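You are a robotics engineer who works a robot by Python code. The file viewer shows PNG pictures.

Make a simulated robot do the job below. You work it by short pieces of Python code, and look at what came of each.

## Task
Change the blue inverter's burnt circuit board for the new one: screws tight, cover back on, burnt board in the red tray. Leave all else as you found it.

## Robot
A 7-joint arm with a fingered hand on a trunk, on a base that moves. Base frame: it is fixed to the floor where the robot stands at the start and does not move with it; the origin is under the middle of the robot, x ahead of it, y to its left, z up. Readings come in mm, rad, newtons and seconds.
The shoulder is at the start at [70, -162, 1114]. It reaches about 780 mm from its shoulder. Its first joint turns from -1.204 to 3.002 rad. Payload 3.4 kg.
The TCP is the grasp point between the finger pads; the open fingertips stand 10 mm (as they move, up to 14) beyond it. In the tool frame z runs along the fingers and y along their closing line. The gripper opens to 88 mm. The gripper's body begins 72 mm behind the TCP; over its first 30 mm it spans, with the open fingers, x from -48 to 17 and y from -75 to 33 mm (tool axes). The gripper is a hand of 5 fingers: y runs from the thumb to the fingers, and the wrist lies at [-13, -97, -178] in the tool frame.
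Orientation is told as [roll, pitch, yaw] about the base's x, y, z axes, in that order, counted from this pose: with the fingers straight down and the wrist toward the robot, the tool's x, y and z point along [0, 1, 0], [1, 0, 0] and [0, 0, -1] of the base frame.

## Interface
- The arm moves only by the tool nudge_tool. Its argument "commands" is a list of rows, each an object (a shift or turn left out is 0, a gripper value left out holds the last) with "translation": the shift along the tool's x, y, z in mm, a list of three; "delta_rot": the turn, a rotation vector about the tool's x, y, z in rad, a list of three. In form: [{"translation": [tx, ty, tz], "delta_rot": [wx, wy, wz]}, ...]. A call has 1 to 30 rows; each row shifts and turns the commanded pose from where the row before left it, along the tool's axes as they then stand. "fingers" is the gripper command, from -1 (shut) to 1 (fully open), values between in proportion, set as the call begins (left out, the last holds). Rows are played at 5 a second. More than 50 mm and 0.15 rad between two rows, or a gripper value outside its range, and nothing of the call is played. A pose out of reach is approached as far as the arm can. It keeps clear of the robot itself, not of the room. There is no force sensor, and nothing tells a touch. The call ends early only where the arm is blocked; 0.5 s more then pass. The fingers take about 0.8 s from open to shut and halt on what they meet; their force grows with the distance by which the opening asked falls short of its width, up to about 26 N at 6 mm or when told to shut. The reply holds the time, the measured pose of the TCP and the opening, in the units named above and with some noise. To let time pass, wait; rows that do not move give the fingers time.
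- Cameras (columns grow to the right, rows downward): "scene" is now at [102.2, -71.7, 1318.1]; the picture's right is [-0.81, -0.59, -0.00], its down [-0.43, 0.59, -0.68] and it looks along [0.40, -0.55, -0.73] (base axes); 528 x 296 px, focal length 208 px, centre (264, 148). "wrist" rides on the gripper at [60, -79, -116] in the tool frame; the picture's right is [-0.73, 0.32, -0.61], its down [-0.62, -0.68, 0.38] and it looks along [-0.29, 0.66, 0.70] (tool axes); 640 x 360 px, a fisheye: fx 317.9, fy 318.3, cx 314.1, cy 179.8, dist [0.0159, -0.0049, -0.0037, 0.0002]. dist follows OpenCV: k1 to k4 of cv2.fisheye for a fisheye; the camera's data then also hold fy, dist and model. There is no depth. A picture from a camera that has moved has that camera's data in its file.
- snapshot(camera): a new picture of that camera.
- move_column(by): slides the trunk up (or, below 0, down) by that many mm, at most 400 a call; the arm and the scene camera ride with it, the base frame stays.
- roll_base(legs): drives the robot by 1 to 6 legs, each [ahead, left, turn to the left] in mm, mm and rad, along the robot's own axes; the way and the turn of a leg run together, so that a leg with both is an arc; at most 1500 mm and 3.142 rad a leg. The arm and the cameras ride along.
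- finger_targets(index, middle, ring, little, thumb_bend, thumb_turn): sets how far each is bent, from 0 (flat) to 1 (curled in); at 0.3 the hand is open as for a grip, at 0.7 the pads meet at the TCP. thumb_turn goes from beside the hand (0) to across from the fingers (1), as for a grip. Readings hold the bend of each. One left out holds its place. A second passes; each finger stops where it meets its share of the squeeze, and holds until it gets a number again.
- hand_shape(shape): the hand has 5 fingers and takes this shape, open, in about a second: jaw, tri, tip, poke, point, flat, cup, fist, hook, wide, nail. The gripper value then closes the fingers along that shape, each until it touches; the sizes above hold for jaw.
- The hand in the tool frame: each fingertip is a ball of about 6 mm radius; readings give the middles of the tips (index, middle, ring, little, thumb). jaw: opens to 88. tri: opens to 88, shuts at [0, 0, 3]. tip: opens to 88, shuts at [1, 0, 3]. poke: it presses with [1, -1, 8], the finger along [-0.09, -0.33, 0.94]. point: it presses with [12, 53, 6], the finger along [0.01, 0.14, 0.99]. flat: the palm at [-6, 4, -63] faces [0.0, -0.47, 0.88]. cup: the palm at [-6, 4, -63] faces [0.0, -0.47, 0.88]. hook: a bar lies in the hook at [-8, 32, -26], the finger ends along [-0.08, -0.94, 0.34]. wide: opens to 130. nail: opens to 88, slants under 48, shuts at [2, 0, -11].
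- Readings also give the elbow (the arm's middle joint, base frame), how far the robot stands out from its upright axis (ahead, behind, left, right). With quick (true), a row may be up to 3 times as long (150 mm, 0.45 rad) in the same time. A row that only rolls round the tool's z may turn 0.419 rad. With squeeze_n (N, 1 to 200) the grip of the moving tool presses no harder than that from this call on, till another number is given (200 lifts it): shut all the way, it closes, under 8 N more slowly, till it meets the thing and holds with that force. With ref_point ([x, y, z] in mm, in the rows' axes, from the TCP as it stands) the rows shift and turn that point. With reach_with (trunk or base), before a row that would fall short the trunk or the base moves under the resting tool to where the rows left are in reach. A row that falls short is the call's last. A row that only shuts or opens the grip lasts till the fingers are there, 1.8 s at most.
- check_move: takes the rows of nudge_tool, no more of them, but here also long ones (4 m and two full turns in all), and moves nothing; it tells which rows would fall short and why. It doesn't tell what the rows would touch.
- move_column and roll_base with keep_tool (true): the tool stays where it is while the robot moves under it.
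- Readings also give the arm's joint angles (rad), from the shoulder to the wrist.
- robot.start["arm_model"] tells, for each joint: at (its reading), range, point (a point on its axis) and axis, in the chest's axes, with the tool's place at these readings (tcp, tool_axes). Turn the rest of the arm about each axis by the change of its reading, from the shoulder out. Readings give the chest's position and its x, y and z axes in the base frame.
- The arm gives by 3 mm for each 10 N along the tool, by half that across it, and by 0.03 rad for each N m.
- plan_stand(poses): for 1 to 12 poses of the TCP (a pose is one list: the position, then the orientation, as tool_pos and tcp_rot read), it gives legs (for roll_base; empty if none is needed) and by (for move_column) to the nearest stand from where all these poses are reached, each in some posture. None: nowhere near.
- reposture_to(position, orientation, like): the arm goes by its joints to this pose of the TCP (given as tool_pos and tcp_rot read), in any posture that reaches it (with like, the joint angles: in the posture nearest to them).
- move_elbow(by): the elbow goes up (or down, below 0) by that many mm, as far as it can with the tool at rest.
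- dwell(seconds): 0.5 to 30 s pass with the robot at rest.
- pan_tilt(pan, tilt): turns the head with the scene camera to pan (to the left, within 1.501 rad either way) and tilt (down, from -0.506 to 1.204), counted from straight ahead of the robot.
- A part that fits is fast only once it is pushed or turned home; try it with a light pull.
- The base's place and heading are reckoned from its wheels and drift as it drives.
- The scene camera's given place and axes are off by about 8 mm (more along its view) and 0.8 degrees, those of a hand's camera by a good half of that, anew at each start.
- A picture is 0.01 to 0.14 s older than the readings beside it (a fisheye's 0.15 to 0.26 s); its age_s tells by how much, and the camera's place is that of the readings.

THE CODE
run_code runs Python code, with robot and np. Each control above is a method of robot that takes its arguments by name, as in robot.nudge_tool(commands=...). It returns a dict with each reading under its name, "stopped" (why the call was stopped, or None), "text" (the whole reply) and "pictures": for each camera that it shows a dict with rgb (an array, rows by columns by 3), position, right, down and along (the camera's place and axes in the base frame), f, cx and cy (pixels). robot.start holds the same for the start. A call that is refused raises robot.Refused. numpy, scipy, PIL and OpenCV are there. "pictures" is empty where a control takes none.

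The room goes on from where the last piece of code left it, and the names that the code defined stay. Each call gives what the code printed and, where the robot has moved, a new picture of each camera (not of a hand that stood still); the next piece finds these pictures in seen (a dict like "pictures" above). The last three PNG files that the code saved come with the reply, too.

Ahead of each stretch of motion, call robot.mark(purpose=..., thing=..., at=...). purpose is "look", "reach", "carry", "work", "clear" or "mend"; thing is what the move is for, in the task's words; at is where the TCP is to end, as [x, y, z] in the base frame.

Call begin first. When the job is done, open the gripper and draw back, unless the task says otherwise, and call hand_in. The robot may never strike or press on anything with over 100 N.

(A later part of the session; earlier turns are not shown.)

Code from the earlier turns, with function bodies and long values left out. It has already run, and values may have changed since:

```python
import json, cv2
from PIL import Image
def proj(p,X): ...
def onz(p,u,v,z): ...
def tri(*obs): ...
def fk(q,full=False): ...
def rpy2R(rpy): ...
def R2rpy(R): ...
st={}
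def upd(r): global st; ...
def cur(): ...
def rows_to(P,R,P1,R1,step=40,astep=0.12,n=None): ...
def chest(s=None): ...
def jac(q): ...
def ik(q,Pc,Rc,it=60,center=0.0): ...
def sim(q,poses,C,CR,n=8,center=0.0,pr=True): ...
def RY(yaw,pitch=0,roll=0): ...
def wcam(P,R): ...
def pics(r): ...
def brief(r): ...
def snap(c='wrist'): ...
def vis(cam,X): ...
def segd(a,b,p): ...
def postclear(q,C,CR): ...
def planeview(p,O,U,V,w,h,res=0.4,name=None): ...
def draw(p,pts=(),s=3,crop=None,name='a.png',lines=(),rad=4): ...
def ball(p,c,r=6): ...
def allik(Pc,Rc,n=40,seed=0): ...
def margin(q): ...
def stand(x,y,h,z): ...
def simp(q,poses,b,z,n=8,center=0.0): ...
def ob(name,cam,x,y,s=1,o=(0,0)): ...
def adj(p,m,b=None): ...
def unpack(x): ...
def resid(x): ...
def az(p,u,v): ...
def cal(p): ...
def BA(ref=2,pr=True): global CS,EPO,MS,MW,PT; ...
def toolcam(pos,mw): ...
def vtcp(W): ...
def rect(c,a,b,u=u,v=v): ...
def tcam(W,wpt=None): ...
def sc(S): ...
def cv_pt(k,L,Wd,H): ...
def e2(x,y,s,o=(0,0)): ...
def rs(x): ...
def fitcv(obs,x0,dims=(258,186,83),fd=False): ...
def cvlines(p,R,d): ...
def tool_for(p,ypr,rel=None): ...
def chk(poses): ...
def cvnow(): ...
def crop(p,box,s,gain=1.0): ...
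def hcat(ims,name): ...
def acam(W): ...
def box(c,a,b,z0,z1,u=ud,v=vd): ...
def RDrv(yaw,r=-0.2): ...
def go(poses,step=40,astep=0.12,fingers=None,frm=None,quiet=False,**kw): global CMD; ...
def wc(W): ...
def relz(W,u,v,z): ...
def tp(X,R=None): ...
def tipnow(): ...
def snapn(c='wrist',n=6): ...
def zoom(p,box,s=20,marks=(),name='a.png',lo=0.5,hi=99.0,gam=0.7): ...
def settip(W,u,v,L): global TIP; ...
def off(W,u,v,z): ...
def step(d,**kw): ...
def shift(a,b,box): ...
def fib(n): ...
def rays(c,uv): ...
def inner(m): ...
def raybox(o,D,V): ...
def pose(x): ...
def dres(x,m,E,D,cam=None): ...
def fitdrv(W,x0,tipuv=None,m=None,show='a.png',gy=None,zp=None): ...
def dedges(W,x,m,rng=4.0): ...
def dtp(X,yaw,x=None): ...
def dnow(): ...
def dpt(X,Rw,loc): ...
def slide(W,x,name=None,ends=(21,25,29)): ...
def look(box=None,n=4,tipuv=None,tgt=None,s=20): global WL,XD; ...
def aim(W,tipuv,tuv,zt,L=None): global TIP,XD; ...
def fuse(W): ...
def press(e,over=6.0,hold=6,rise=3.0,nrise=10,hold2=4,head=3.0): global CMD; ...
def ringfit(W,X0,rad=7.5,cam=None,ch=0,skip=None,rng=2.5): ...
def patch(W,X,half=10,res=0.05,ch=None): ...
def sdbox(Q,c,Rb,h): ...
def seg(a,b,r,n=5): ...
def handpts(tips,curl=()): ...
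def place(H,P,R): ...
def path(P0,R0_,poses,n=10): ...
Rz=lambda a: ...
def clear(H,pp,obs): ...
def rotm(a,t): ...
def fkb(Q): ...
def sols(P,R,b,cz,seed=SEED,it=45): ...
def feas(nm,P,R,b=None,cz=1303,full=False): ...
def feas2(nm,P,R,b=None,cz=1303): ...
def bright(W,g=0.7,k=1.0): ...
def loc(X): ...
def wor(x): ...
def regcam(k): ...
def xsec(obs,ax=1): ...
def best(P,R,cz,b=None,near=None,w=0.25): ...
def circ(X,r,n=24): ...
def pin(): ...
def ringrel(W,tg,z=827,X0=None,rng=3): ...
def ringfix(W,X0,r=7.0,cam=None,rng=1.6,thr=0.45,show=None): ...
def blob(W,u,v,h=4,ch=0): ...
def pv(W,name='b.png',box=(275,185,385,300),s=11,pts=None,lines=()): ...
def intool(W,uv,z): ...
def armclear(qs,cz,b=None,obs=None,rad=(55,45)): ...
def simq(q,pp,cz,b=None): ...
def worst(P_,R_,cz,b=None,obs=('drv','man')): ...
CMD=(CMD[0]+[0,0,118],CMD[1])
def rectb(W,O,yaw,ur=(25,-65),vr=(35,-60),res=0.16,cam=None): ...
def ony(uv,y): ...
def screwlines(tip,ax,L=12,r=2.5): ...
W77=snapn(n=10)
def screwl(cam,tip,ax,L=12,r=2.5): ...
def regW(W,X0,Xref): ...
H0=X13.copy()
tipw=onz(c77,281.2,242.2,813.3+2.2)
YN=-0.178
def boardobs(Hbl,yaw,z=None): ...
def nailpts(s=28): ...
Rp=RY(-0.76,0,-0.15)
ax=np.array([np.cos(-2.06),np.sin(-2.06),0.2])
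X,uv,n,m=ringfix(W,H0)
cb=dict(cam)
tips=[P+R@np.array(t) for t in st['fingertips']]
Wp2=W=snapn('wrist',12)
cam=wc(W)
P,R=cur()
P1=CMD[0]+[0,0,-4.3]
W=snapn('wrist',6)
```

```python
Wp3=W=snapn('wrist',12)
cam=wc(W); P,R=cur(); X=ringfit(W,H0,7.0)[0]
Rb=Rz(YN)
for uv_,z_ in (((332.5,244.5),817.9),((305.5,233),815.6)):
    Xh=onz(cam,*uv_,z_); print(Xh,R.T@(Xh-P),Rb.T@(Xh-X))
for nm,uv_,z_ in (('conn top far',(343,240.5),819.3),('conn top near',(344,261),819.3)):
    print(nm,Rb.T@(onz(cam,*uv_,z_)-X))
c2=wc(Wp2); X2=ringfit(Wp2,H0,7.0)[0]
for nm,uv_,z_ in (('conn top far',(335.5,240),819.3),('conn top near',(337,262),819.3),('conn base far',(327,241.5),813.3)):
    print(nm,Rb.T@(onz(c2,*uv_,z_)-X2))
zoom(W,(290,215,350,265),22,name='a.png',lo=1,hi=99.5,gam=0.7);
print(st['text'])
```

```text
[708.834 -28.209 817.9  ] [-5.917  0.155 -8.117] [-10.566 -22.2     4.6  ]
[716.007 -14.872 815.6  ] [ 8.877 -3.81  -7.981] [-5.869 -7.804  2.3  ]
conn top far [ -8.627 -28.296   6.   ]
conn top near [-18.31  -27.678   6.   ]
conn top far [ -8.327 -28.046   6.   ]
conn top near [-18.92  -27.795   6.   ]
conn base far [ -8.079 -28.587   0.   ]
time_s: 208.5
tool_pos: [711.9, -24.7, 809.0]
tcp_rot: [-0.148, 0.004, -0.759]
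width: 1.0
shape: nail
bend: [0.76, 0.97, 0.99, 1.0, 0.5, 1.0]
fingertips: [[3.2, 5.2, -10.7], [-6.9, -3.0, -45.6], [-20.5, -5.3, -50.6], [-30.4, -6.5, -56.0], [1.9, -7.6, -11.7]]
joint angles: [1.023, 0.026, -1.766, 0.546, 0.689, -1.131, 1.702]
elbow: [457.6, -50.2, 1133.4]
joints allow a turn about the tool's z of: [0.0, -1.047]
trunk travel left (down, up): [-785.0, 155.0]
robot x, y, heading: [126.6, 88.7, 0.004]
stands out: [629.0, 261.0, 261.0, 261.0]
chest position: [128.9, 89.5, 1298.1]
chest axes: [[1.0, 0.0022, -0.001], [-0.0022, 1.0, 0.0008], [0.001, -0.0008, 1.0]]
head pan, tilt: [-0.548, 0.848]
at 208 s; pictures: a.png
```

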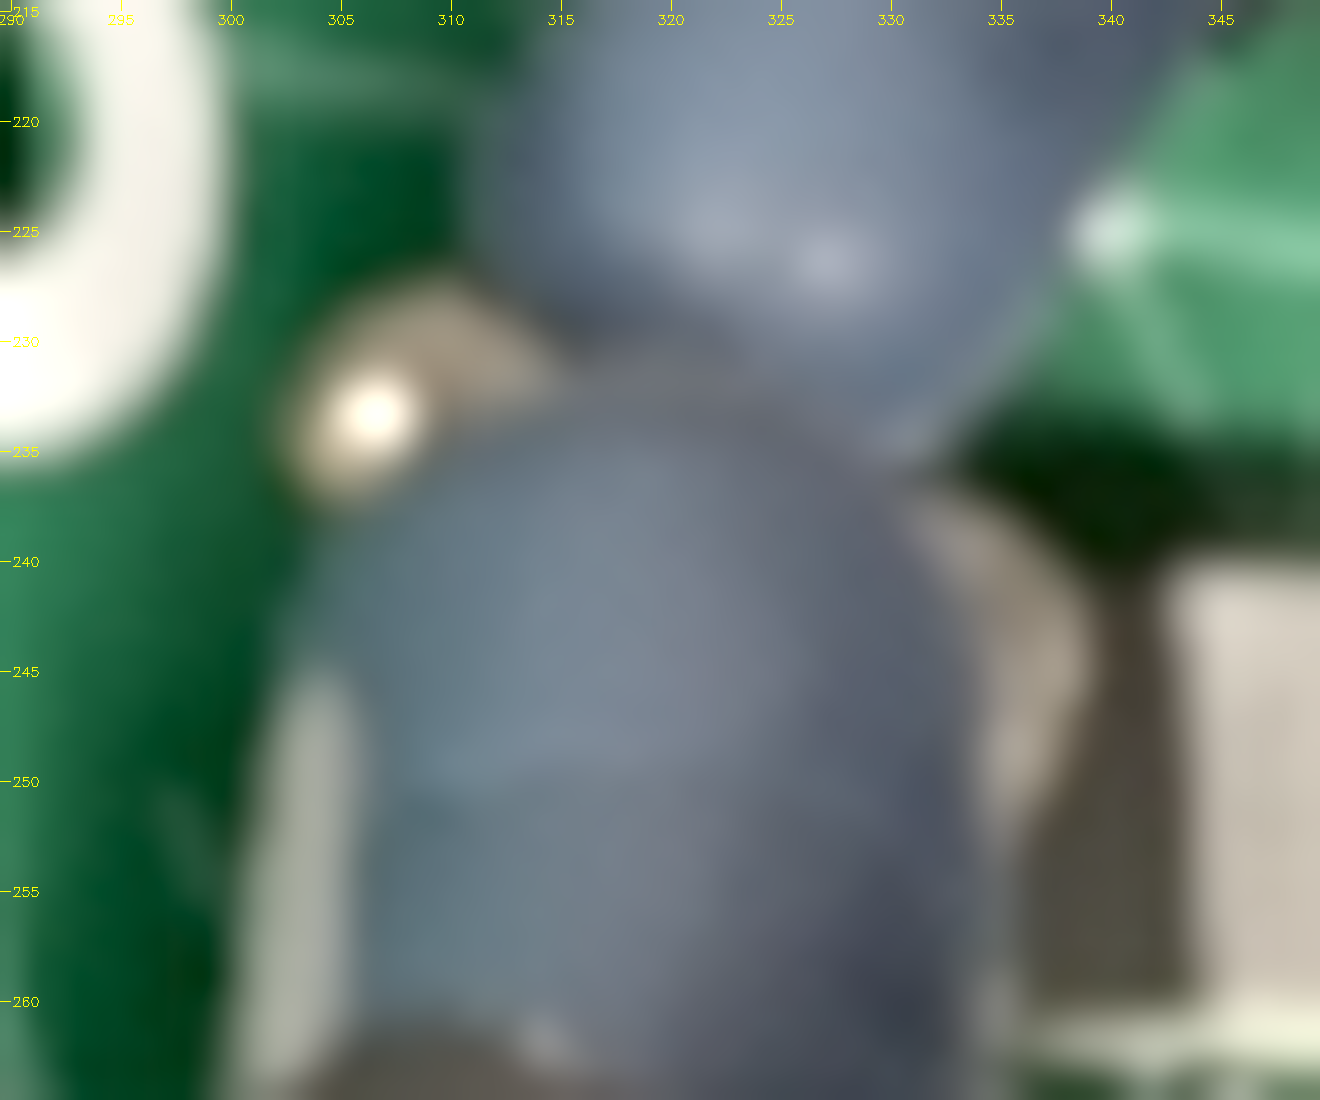

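```python
P2=CMD[0]+[1.5,3,8]
r=go([(P2,Rp,5),(P2,Rp),(P2,Rp),(P2,Rp)])
Wp4=W=snapn('wrist',10); print(st['fingertips'],st['bend']); print(ringfit(W,H0,7.0))
pv(W,'b.png',box=(265,185,375,290),s=11);
```

```text
stop None t 209.6 pos [714.0, -22.2, 815.9] rot [-0.148, 0.004, -0.759] w 4.7 q [1.038, 0.044, -1.763, 0.599, 0.688, -1.162, 1.71] elb [460.5, -54.5, 1136.9]
[[3.1, 8.3, -10.3], [-7.0, -3.8, -39.0], [-20.9, -6.8, -46.4], [-31.0, -6.9, -52.5], [2.0, -9.2, -11.5]] [0.74, 0.93, 0.95, 0.97, 0.5, 1.0]
(array([723.382,  -7.434, 813.3  ]), np.float64(6.9905651805926015), array([280.309, 226.304]), np.float64(0.05217191081469741), 42)
at 210 s; pictures: scene, wrist, b.png
```

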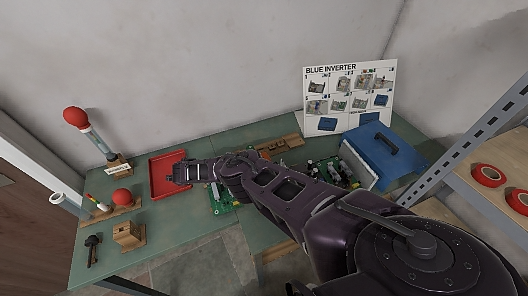

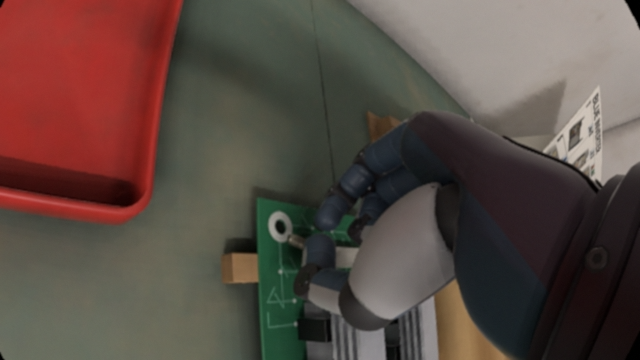

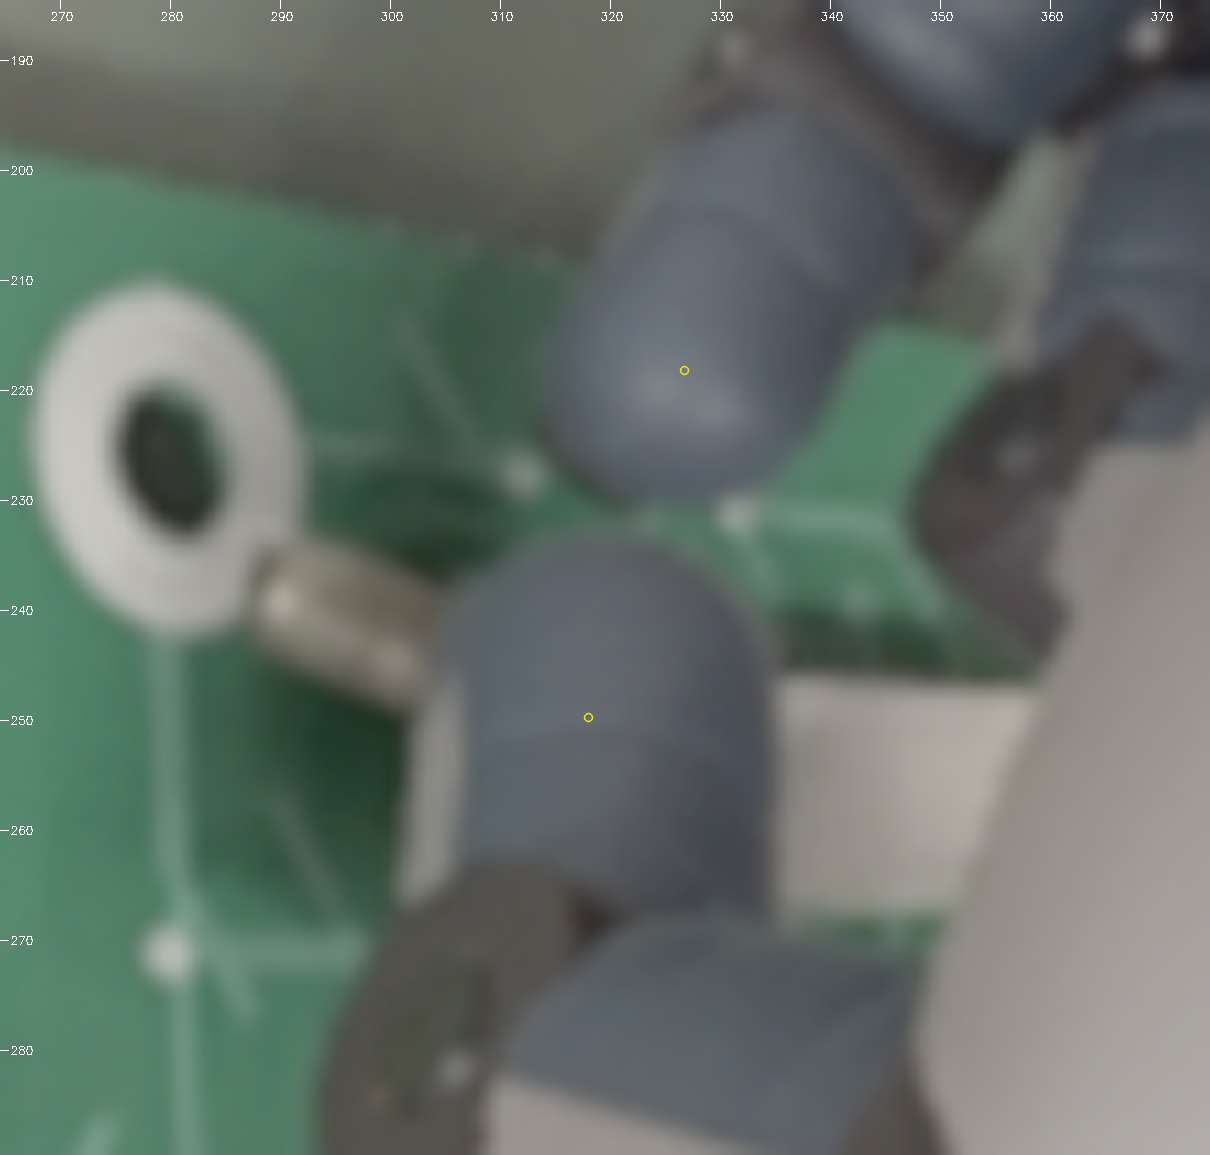

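```python
r=go([(P2,Rp)]*3,fingers=17/44-1)
Wp5=W=snapn('wrist',10); print(st['fingertips'],st['bend']); X=ringfit(W,H0,7.0)[0]; print(X)
zoom(W,(275,205,345,265),18,name='a.png',lo=1,hi=99.5,gam=0.7);
```

```text
stop None t 210.6 pos [713.9, -22.2, 815.7] rot [-0.148, 0.006, -0.759] w 16.3 q [1.038, 0.044, -1.763, 0.597, 0.688, -1.161, 1.71] elb [460.5, -54.5, 1136.9]
[[2.1, 14.0, -10.6], [-7.0, -3.8, -39.0], [-20.9, -6.8, -46.4], [-31.0, -6.9, -52.5], [2.2, -14.5, -11.2]] [0.72, 0.93, 0.95, 0.97, 0.5, 1.0]
[723.516  -7.452 813.3  ]
at 211 s; pictures: scene, wrist, a.png
```

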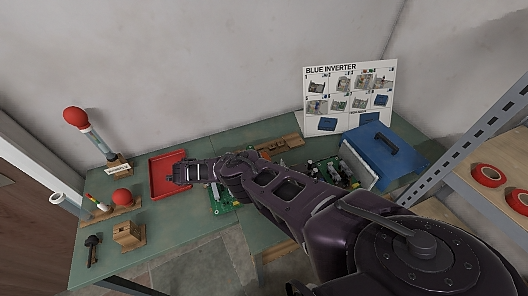

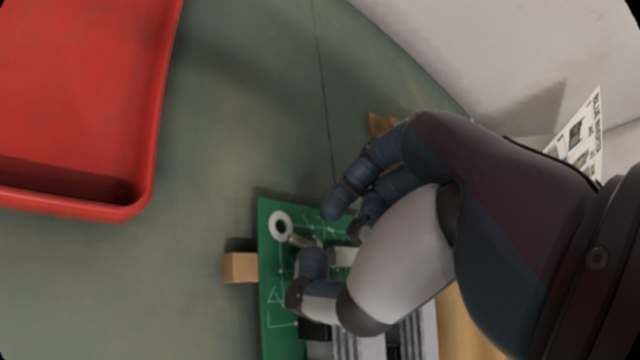

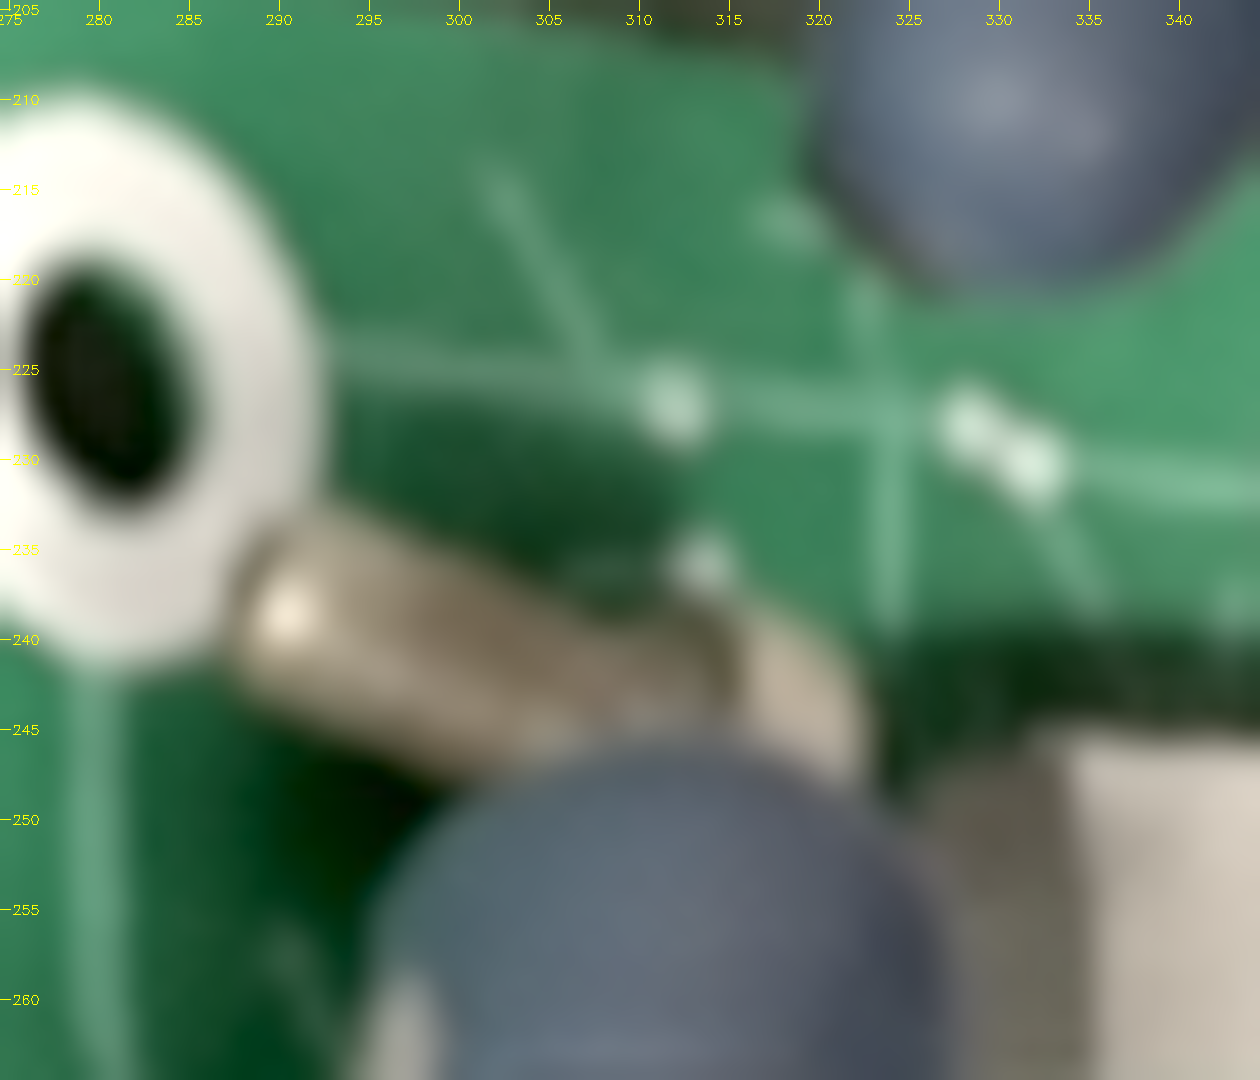

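```python
cam=wc(W); P,R=cur()
Xh=onz(cam,314,248,817.9); Xt=onz(cam,288.8,238.3,815.6)
for Q in (Xh,Xt): print(Q,R.T@(Q-P),Rb.T@(Q-X))
print('heading',np.arctan2(*(Xh-Xt)[[1,0]]),np.linalg.norm(Xh-Xt))
# heat sink corner, measured in earlier views
for Wk in (W77,Wp2,Wp5):
    pass
im=rectb(Wp5,X+[0,0,0],YN,ur=(15,-75),vr=(25,-60),res=0.1)
Image.fromarray(cv2.resize(bright(Wp5,0.6)['rgb'][230:360,250:430],None,fx=7,fy=7,interpolation=cv2.INTER_CUBIC)).save('a.png')
```

```text
[711.027 -20.962 817.9  ] [-1.389 -2.95  -1.999] [ -9.899 -15.508   4.6  ]
[717.305  -8.858 815.6  ] [11.912 -6.711 -1.634] [-5.864 -2.484  2.3  ]
heading -2.049271344355545 13.82800114468275
at 211 s; pictures: a.png
```

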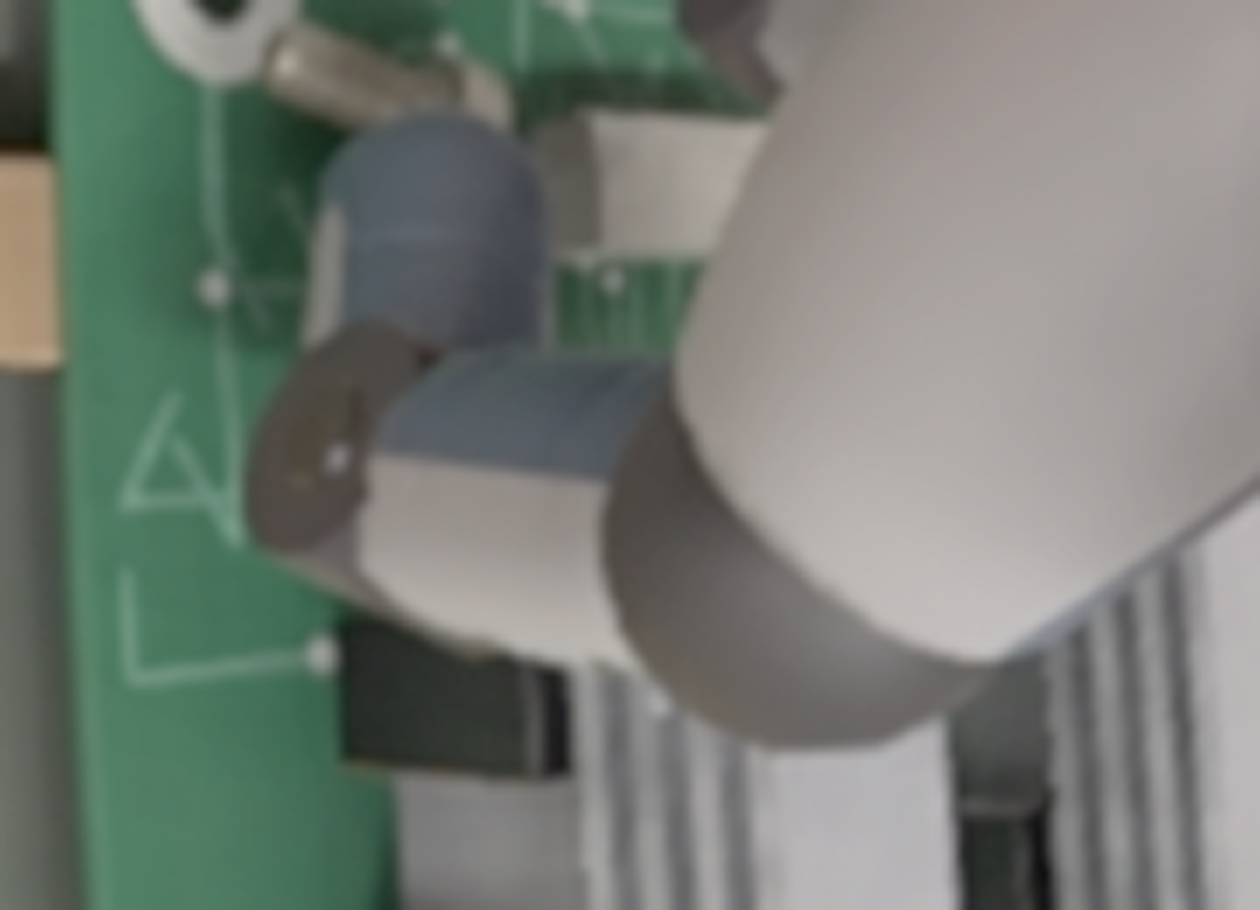

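```python
PCN=np.array([2.5,-0.5,-11.0])
dtip=(Xt-Xh)*[1,1,0]; dtip/=np.linalg.norm(dtip)
Ct=Xh+0.3*dtip; Ct[2]=813.3+6.1
Pm,Rm=cur(); dP=Ct-(Pm+Rm@PCN); print('shift',dP)
Pgoal=CMD[0]+dP; print(CMD[0],Pgoal)
H=nailpts(25); NB=boardobs(X,YN); print({k:(sdbox(place(H,Pm+dP,Rp),*o)-H[:,3]).min().round(1) for k,o in NB.items() if k in('Lfin','Ltr','Rfin','conn')})
Pa=Pgoal+[0,0,2.5]
r=go([(CMD[0]+dP*[1,1,0],Rp),(Pa,Rp,3),(Pa,Rp),(Pa,Rp),(Pa,Rp)],fingers=12.5/44-1)
Wp6=W=snapn('wrist',10); print(st['fingertips'],st['bend']); X6=ringfit(W,H0,7.0); print(X6)
zoom(W,(280,205,350,265),18,name='a.png',lo=1,hi=99.5,gam=0.7);
```

```text
shift [-5.236 -1.767 -6.814]
[713.574 -20.813 816.471] [708.338 -22.58  809.657]
{'Lfin': np.float64(-1.4), 'Ltr': np.float64(1.5), 'Rfin': np.float64(6.8), 'conn': np.float64(2.7)}
stop None t 212.2 pos [708.5, -24.8, 811.0] rot [-0.148, 0.006, -0.759] w 13.9 q [1.031, 0.066, -1.766, 0.641, 0.674, -1.173, 1.737] elb [460.6, -65.4, 1133.1]
[[2.4, 12.8, -10.1], [-7.0, -3.8, -39.0], [-20.9, -6.6, -46.8], [-31.0, -6.9, -52.5], [1.8, -13.6, -10.9]] [0.72, 0.93, 0.95, 0.96, 0.5, 1.0]
(array([723.355, -11.644, 813.3  ]), np.float64(7.014779053416084), array([286.923, 210.42 ]), np.float64(0.05668626394239862), 44)
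at 212 s; pictures: scene, wrist, a.png
```

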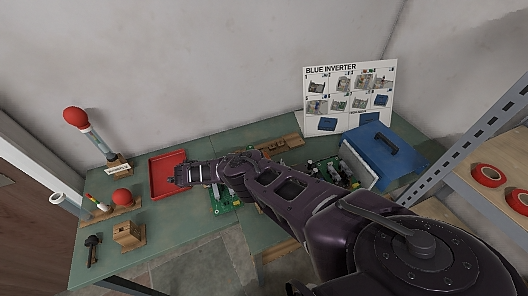

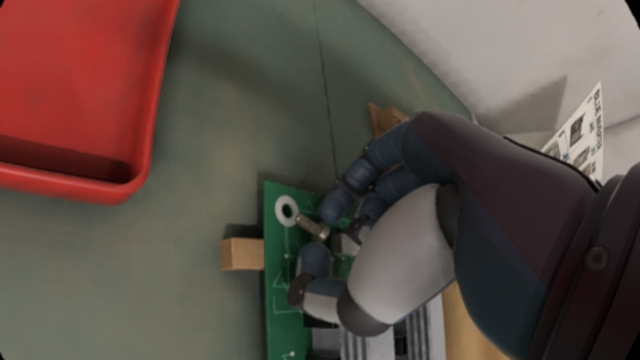

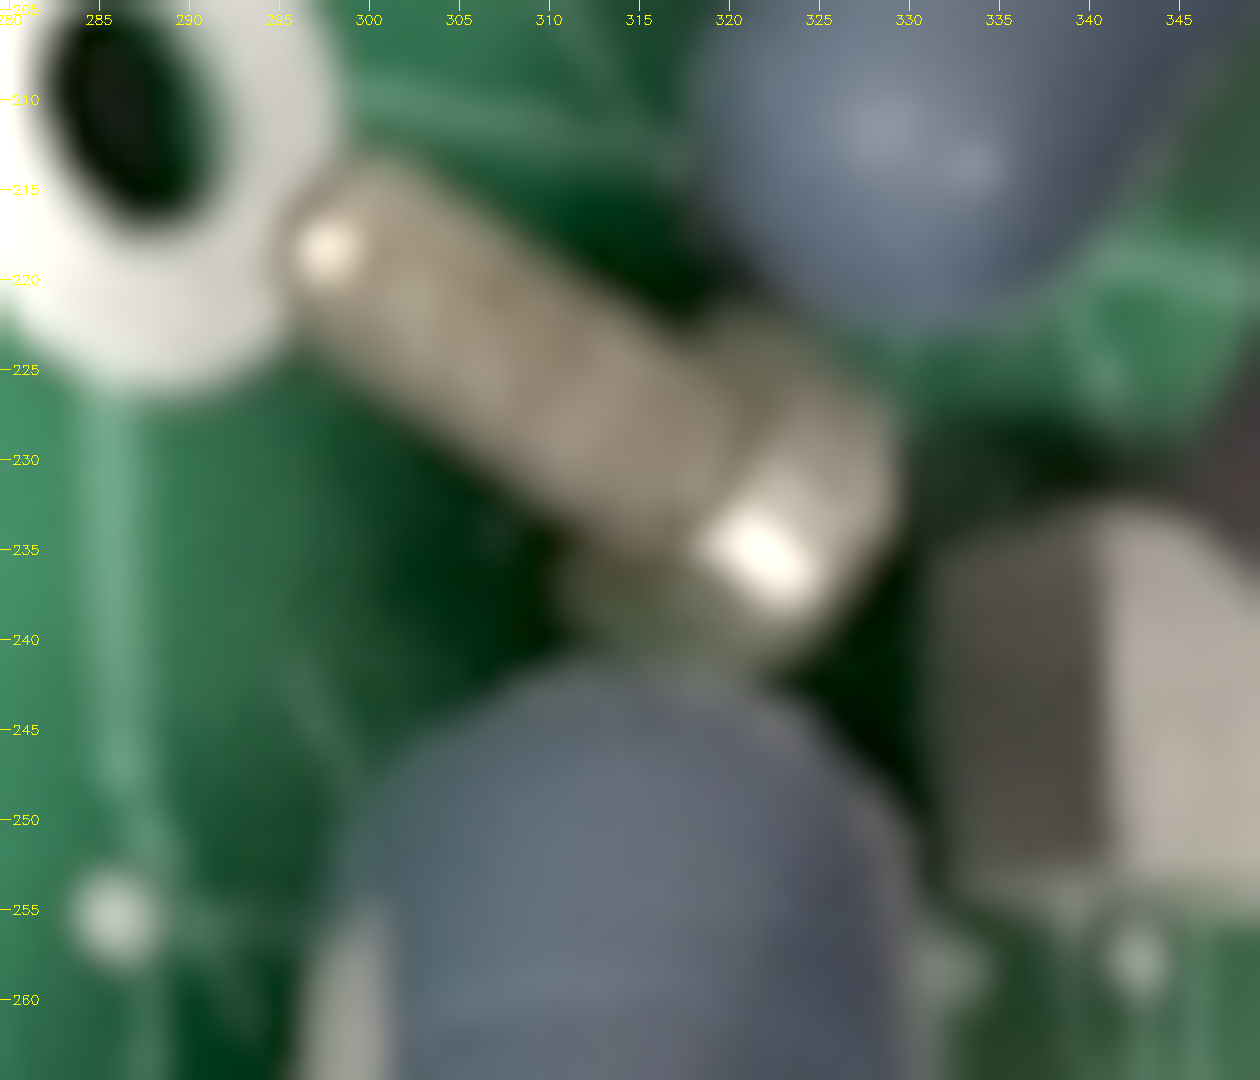

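```python
cam=wc(W); P,R=cur(); X=X6[0]
Xh=onz(cam,320.2,232.2,817.9); Xt=onz(cam,296.8,217.7,815.6)
for Q in (Xh,Xt): print(Q,R.T@(Q-P),Rb.T@(Q-X))
print('heading',np.arctan2(*(Xh-Xt)[[1,0]]),np.linalg.norm(Xh-Xt))
# purely camera-relative
for uv_,z_ in (((320.2,232.2),817.9),((296.8,217.7),815.6)):
    print(intool(W,uv_,z_))
Image.fromarray(np.hstack([rectb(Wp5,H0,YN,ur=(25,-65),vr=(50,-50),res=0.12),rectb(W,H0,YN,ur=(25,-65),vr=(50,-50),res=0.12)])).save('a.png')
```

```text
[711.462 -25.161 817.9  ] [ 0.737  2.356 -7.101] [ -9.312 -15.41    4.6  ]
[719.426 -14.541 815.6  ] [14.12   0.839 -6.761] [-3.354 -3.547  2.3  ]
heading -2.2142452974670044 13.472936822471409
[ 1.875  1.965 -7.268]
[15.244  0.456 -6.926]
at 212 s; pictures: a.png
```

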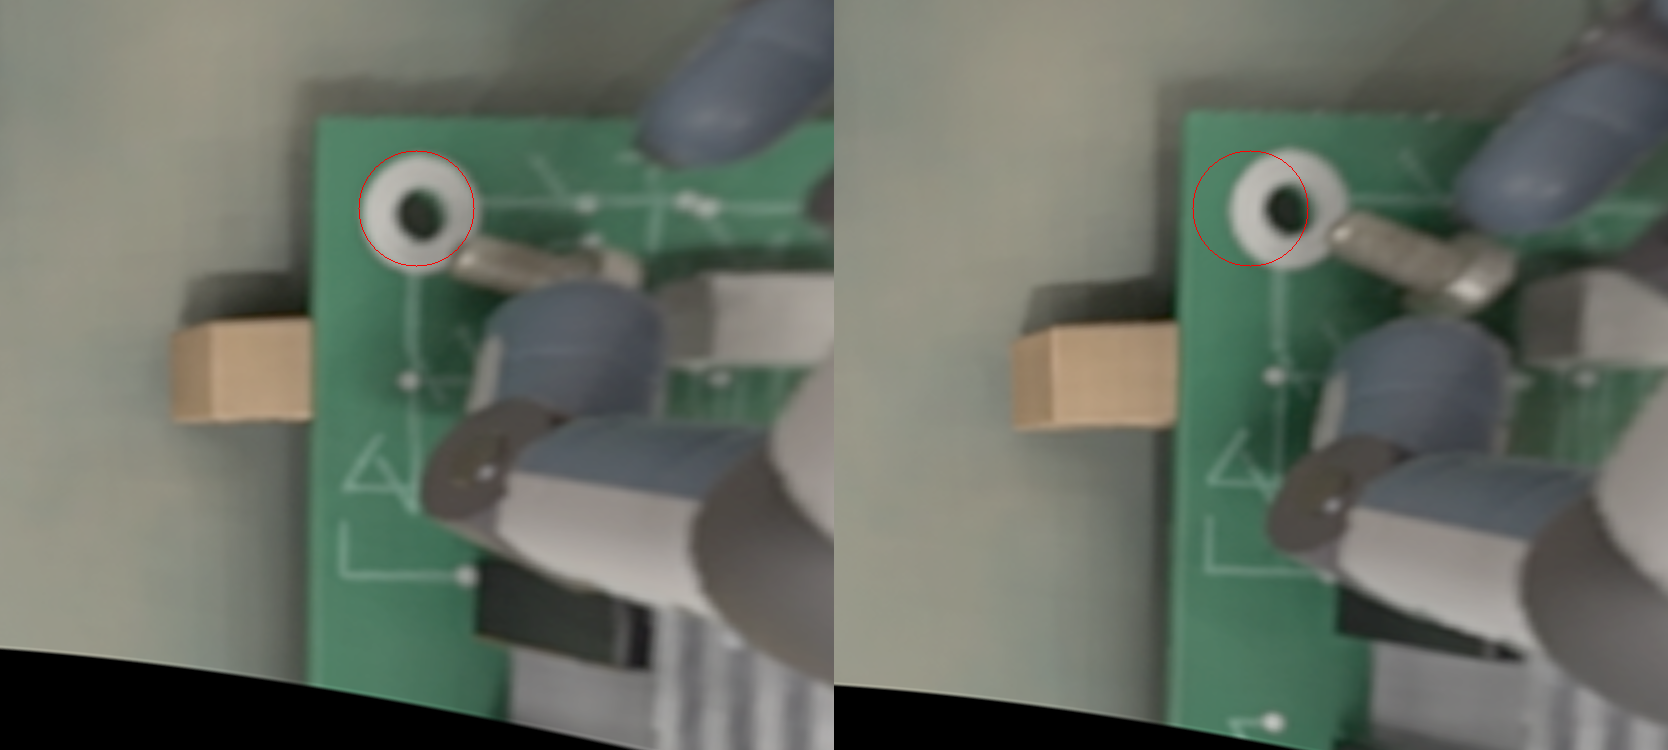

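```python
d=Rp@np.array([-0.5,1.5,0]); d[2]=-1.6
P3=CMD[0]+d
r=go([(P3,Rp),(P3,Rp)])
r=go([(P3,Rp)]*4,fingers=-1,squeeze_n=2)
Wp7=W=snapn('wrist',10); print(st['fingertips'],st['bend']); print(ringfit(W,X,7.0))
zoom(W,(280,205,350,265),18,name='a.png',lo=1,hi=99.5,gam=0.7);
```

```text
stop None t 212.6 pos [709.8, -24.7, 810.0] rot [-0.147, 0.006, -0.757] w 13.9 q [1.028, 0.054, -1.763, 0.616, 0.677, -1.162, 1.726] elb [459.0, -62.2, 1132.3]
stop None t 214.0 pos [710.1, -25.2, 810.0] rot [-0.146, 0.006, -0.76] w 3.5 q [1.028, 0.054, -1.763, 0.611, 0.677, -1.159, 1.724] elb [459.0, -62.2, 1132.3]
[[2.5, 6.7, -10.1], [-7.4, -3.3, -43.5], [-20.9, -4.3, -48.4], [-30.9, -6.6, -54.0], [1.4, -9.4, -10.4]] [0.74, 0.95, 0.97, 0.98, 0.5, 1.0]
(array([724.112, -11.712, 813.3  ]), np.float64(6.959670660448488), array([288.438, 213.162]), np.float64(0.06602131286644708), 48)
at 214 s; pictures: scene, wrist, a.png
```

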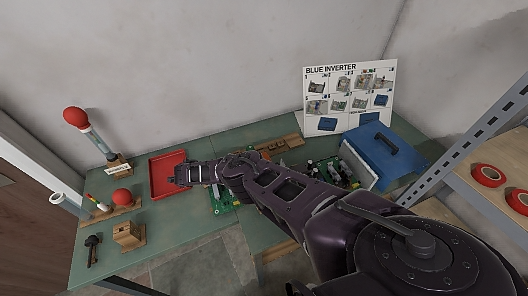

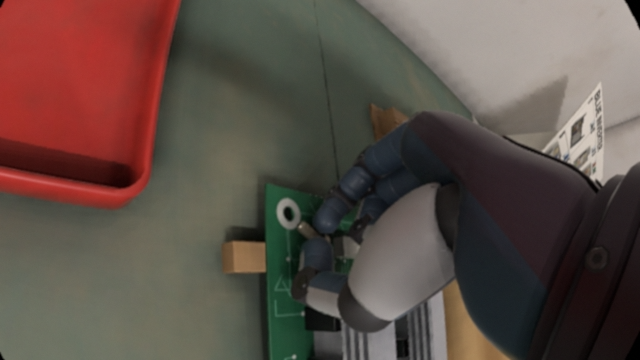

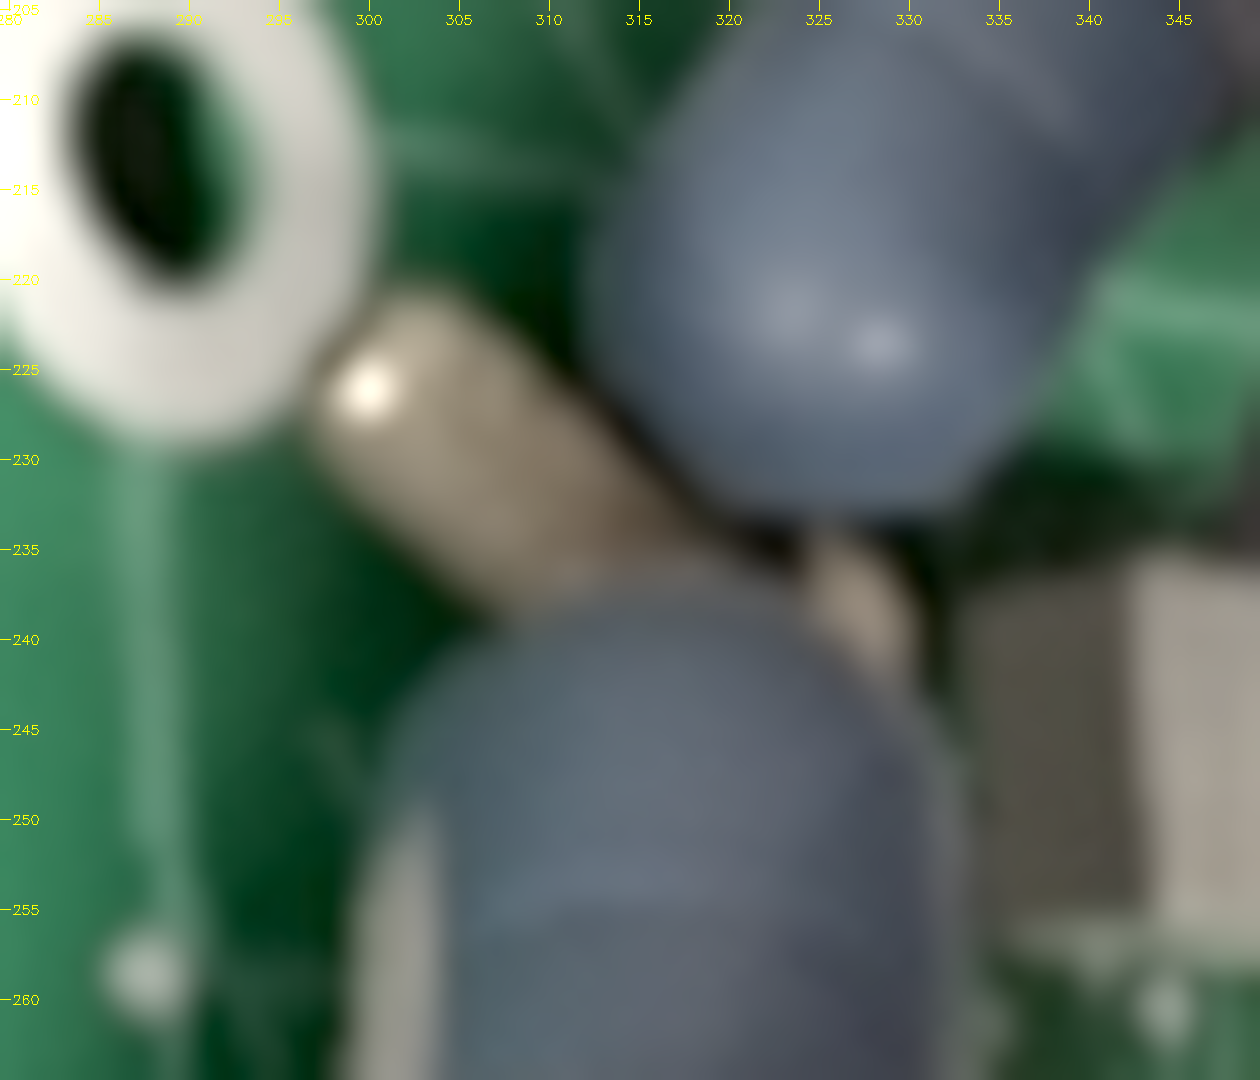

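```python
print(st['time_s'])
print(intool(W,(299,225.7),815.6),intool(W,(321.5,242),817.9))
H1=ringfit(W,X,7.0)[0]; YN=-0.195
NB=boardobs(H1,YN); NB['bench']=(np.array([700,0,750.]),np.eye(3),np.array([200,400,50.])); NB['tray']=(np.array([845,115,808.]),Rz(-0.18),np.array([100,72,9.]))
tipT=np.array([15.3,-1.5,-7.5]); qn=np.array(st['joint angles'])
for yaw in (-0.2,0.0,0.2,0.4):
  for roll,pitch in ((-0.7,0),(-1.0,0),(-1.0,0.2),(-1.15,0.2)):
    R=RY(yaw,pitch,roll); P=H1+[0,0,-4]-R@tipT
    Hh=nailpts(16); d={k:round(float((sdbox(place(Hh,P,R),*o)-Hh[:,3]).min()),1) for k,o in NB.items() if k in('Lfin','Ltr','conn','bench','tray')}
    pp=path(*cur(),[(P,R)],10); qs,me=simq(qn,pp,1298)
    axw=R@np.array([0.995,0,0.1]); print(yaw,roll,pitch,'tilt',round(np.degrees(np.arccos(-axw[2]))),d,'err',round(me,1),qs[-1].round(2),armclear(qs,1298))
```

```text
214.0
[12.955 -2.619 -7.549] [-0.255 -2.369 -7.933]
-0.2 -0.7 0 tilt 44 {'Lfin': -1.0, 'Ltr': 8.0, 'conn': 13.8, 'bench': 13.9, 'tray': 49.5} err 29.9 [ 0.92 -0.14 -1.49  0.26  0.15 -1.07  1.01] {'drv': 83, 'slide': 138, 'blk': 166, 'man': 125, 'lpl': 235}
-0.2 -1.0 0 tilt 27 {'Lfin': 2.3, 'Ltr': 10.0, 'conn': 17.8, 'bench': 15.7, 'tray': 31.0} err 48.5 [ 0.96 -0.11 -1.49  0.31  0.22 -1.22  0.8 ] {'drv': 94, 'slide': 144, 'blk': 170, 'man': 133, 'lpl': 243}
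-0.2 -1.0 0.2 tilt 29 {'Lfin': 4.6, 'Ltr': 13.8, 'conn': 18.2, 'bench': 13.5, 'tray': 29.6} err 51.1 [ 0.84 -0.28 -0.42  0.22 -0.91 -1.21  0.62] {'drv': 94, 'slide': 145, 'blk': 171, 'man': 133, 'lpl': 245}
-0.2 -1.15 0.2 tilt 22 {'Lfin': 5.9, 'Ltr': 14.5, 'conn': 20.3, 'bench': 13.3, 'tray': 20.5} err 62.0 [ 0.99 -0.11 -1.51  0.3   0.34 -1.27  0.54] {'drv': 103, 'slide': 149, 'blk': 173, 'man': 139, 'lpl': 253}
0.0 -0.7 0 tilt 44 {'Lfin': -4.0, 'Ltr': 6.9, 'conn': 12.2, 'bench': 13.9, 'tray': 46.2} err 0.0 [ 0.99 -0.09 -2.02  0.41  0.53 -1.    1.09] {'drv': 80, 'slide': 136, 'blk': 164, 'man': 123, 'lpl': 232}
0.0 -1.0 0 tilt 27 {'Lfin': -0.9, 'Ltr': 7.5, 'conn': 16.7, 'bench': 15.7, 'tray': 30.1} err 31.9 [ 0.79 -0.24 -0.85  0.21 -0.77 -1.09  0.83] {'drv': 89, 'slide': 142, 'blk': 169, 'man': 131, 'lpl': 239}
0.0 -1.0 0.2 tilt 29 {'Lfin': 3.1, 'Ltr': 12.7, 'conn': 17.7, 'bench': 13.5, 'tray': 25.7} err 36.1 [ 0.97 -0.13 -1.51  0.25  0.29 -1.07  0.52] {'drv': 91, 'slide': 142, 'blk': 169, 'man': 130, 'lpl': 241}
0.0 -1.15 0.2 tilt 22 {'Lfin': 3.3, 'Ltr': 12.8, 'conn': 19.7, 'bench': 13.3, 'tray': 18.1} err 48.1 [ 0.93 -0.09 -1.48  0.34  0.12 -1.16  0.51] {'drv': 97, 'slide': 143, 'blk': 167, 'man': 135, 'lpl': 240}
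0.2 -0.7 0 tilt 44 {'Lfin': -10.8, 'Ltr': 6.1, 'conn': 7.5, 'bench': 13.9, 'tray': 42.5} err 0.0 [ 1.06  0.06 -2.11  0.73  0.42 -0.97  1.16] {'drv': 70, 'slide': 120, 'blk': 145, 'man': 121, 'lpl': 226}
0.2 -1.0 0 tilt 27 {'Lfin': -4.4, 'Ltr': 4.1, 'conn': 12.3, 'bench': 15.7, 'tray': 28.6} err 8.4 [ 0.81 -0.18 -1.42  0.23 -0.34 -0.99  0.88] {'drv': 85, 'slide': 139, 'blk': 159, 'man': 128, 'lpl': 236}
0.2 -1.0 0.2 tilt 29 {'Lfin': 0.6, 'Ltr': 11.5, 'conn': 14.8, 'bench': 13.5, 'tray': 23.1} err 19.4 [ 0.87 -0.15 -1.47  0.22 -0.06 -0.93  0.6 ] {'drv': 87, 'slide': 140, 'blk': 160, 'man': 129, 'lpl': 238}
0.2 -1.15 0.2 tilt 22 {'Lfin': 1.0, 'Ltr': 10.4, 'conn': 16.7, 'bench': 13.3, 'tray': 15.8} err 22.3 [ 0.88 -0.2  -1.84  0.25  0.14 -1.07  0.66] {'drv': 92, 'slide': 143, 'blk': 170, 'man': 133, 'lpl': 242}
0.4 -0.7 0 tilt 44 {'Lfin': -11.8, 'Ltr': 6.7, 'conn': 3.3, 'bench': 13.9, 'tray': 38.5} err 0.0 [ 1.11  0.14 -2.18  0.89  0.3  -0.88  1.19] {'drv': 51, 'slide': 101, 'blk': 126, 'man': 104, 'lpl': 210}
0.4 -1.0 0 tilt 27 {'Lfin': -9.0, 'Ltr': 0.2, 'conn': 7.5, 'bench': 15.7, 'tray': 28.2} err 0.0 [ 1.01 -0.03 -2.28  0.66  0.26 -1.05  1.13] {'drv': 82, 'slide': 120, 'blk': 137, 'man': 127, 'lpl': 226}
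0.4 -1.0 0.2 tilt 29 {'Lfin': -5.1, 'Ltr': 8.9, 'conn': 11.3, 'bench': 13.5, 'tray': 21.9} err 0.0 [ 1.   -0.07 -2.18  0.52  0.42 -0.96  0.78] {'drv': 84, 'slide': 135, 'blk': 155, 'man': 127, 'lpl': 235}
0.4 -1.15 0.2 tilt 22 {'Lfin': -2.5, 'Ltr': 6.3, 'conn': 12.9, 'bench': 13.3, 'tray': 15.1} err 8.5 [ 0.89 -0.21 -2.34  0.23  0.45 -0.91  0.74] {'drv': 88, 'slide': 141, 'blk': 158, 'man': 131, 'lpl': 238}
at 214 s; pictures: none, as the robot has not moved
```

```python
P4=CMD[0]+[0.5,2,7]
r=go([(P4,Rp,4),(P4,Rp),(P4,Rp)])
Wp8=W=snapn('wrist',10); print(st['fingertips'],st['bend']); print(ringfit(W,X,7.0))
zoom(W,(275,205,345,265),18,name='a.png',lo=1,hi=99.5,gam=0.7);
```

```text
stop None t 214.9 pos [710.6, -22.4, 817.1] rot [-0.146, 0.004, -0.76] w 2.7 q [1.042, 0.07, -1.759, 0.658, 0.675, -1.189, 1.735] elb [460.8, -66.9, 1138.5]
[[2.5, 6.7, -10.1], [-7.4, -3.3, -43.5], [-20.9, -4.3, -48.4], [-30.9, -6.6, -54.0], [1.4, -9.4, -10.4]] [0.74, 0.95, 0.97, 0.98, 0.5, 1.0]
(array([723.84 , -11.565, 813.3  ]), np.float64(7.017163502196954), array([282.538, 217.666]), np.float64(0.05126277967024473), 48)
at 215 s; pictures: scene, wrist, a.png
```

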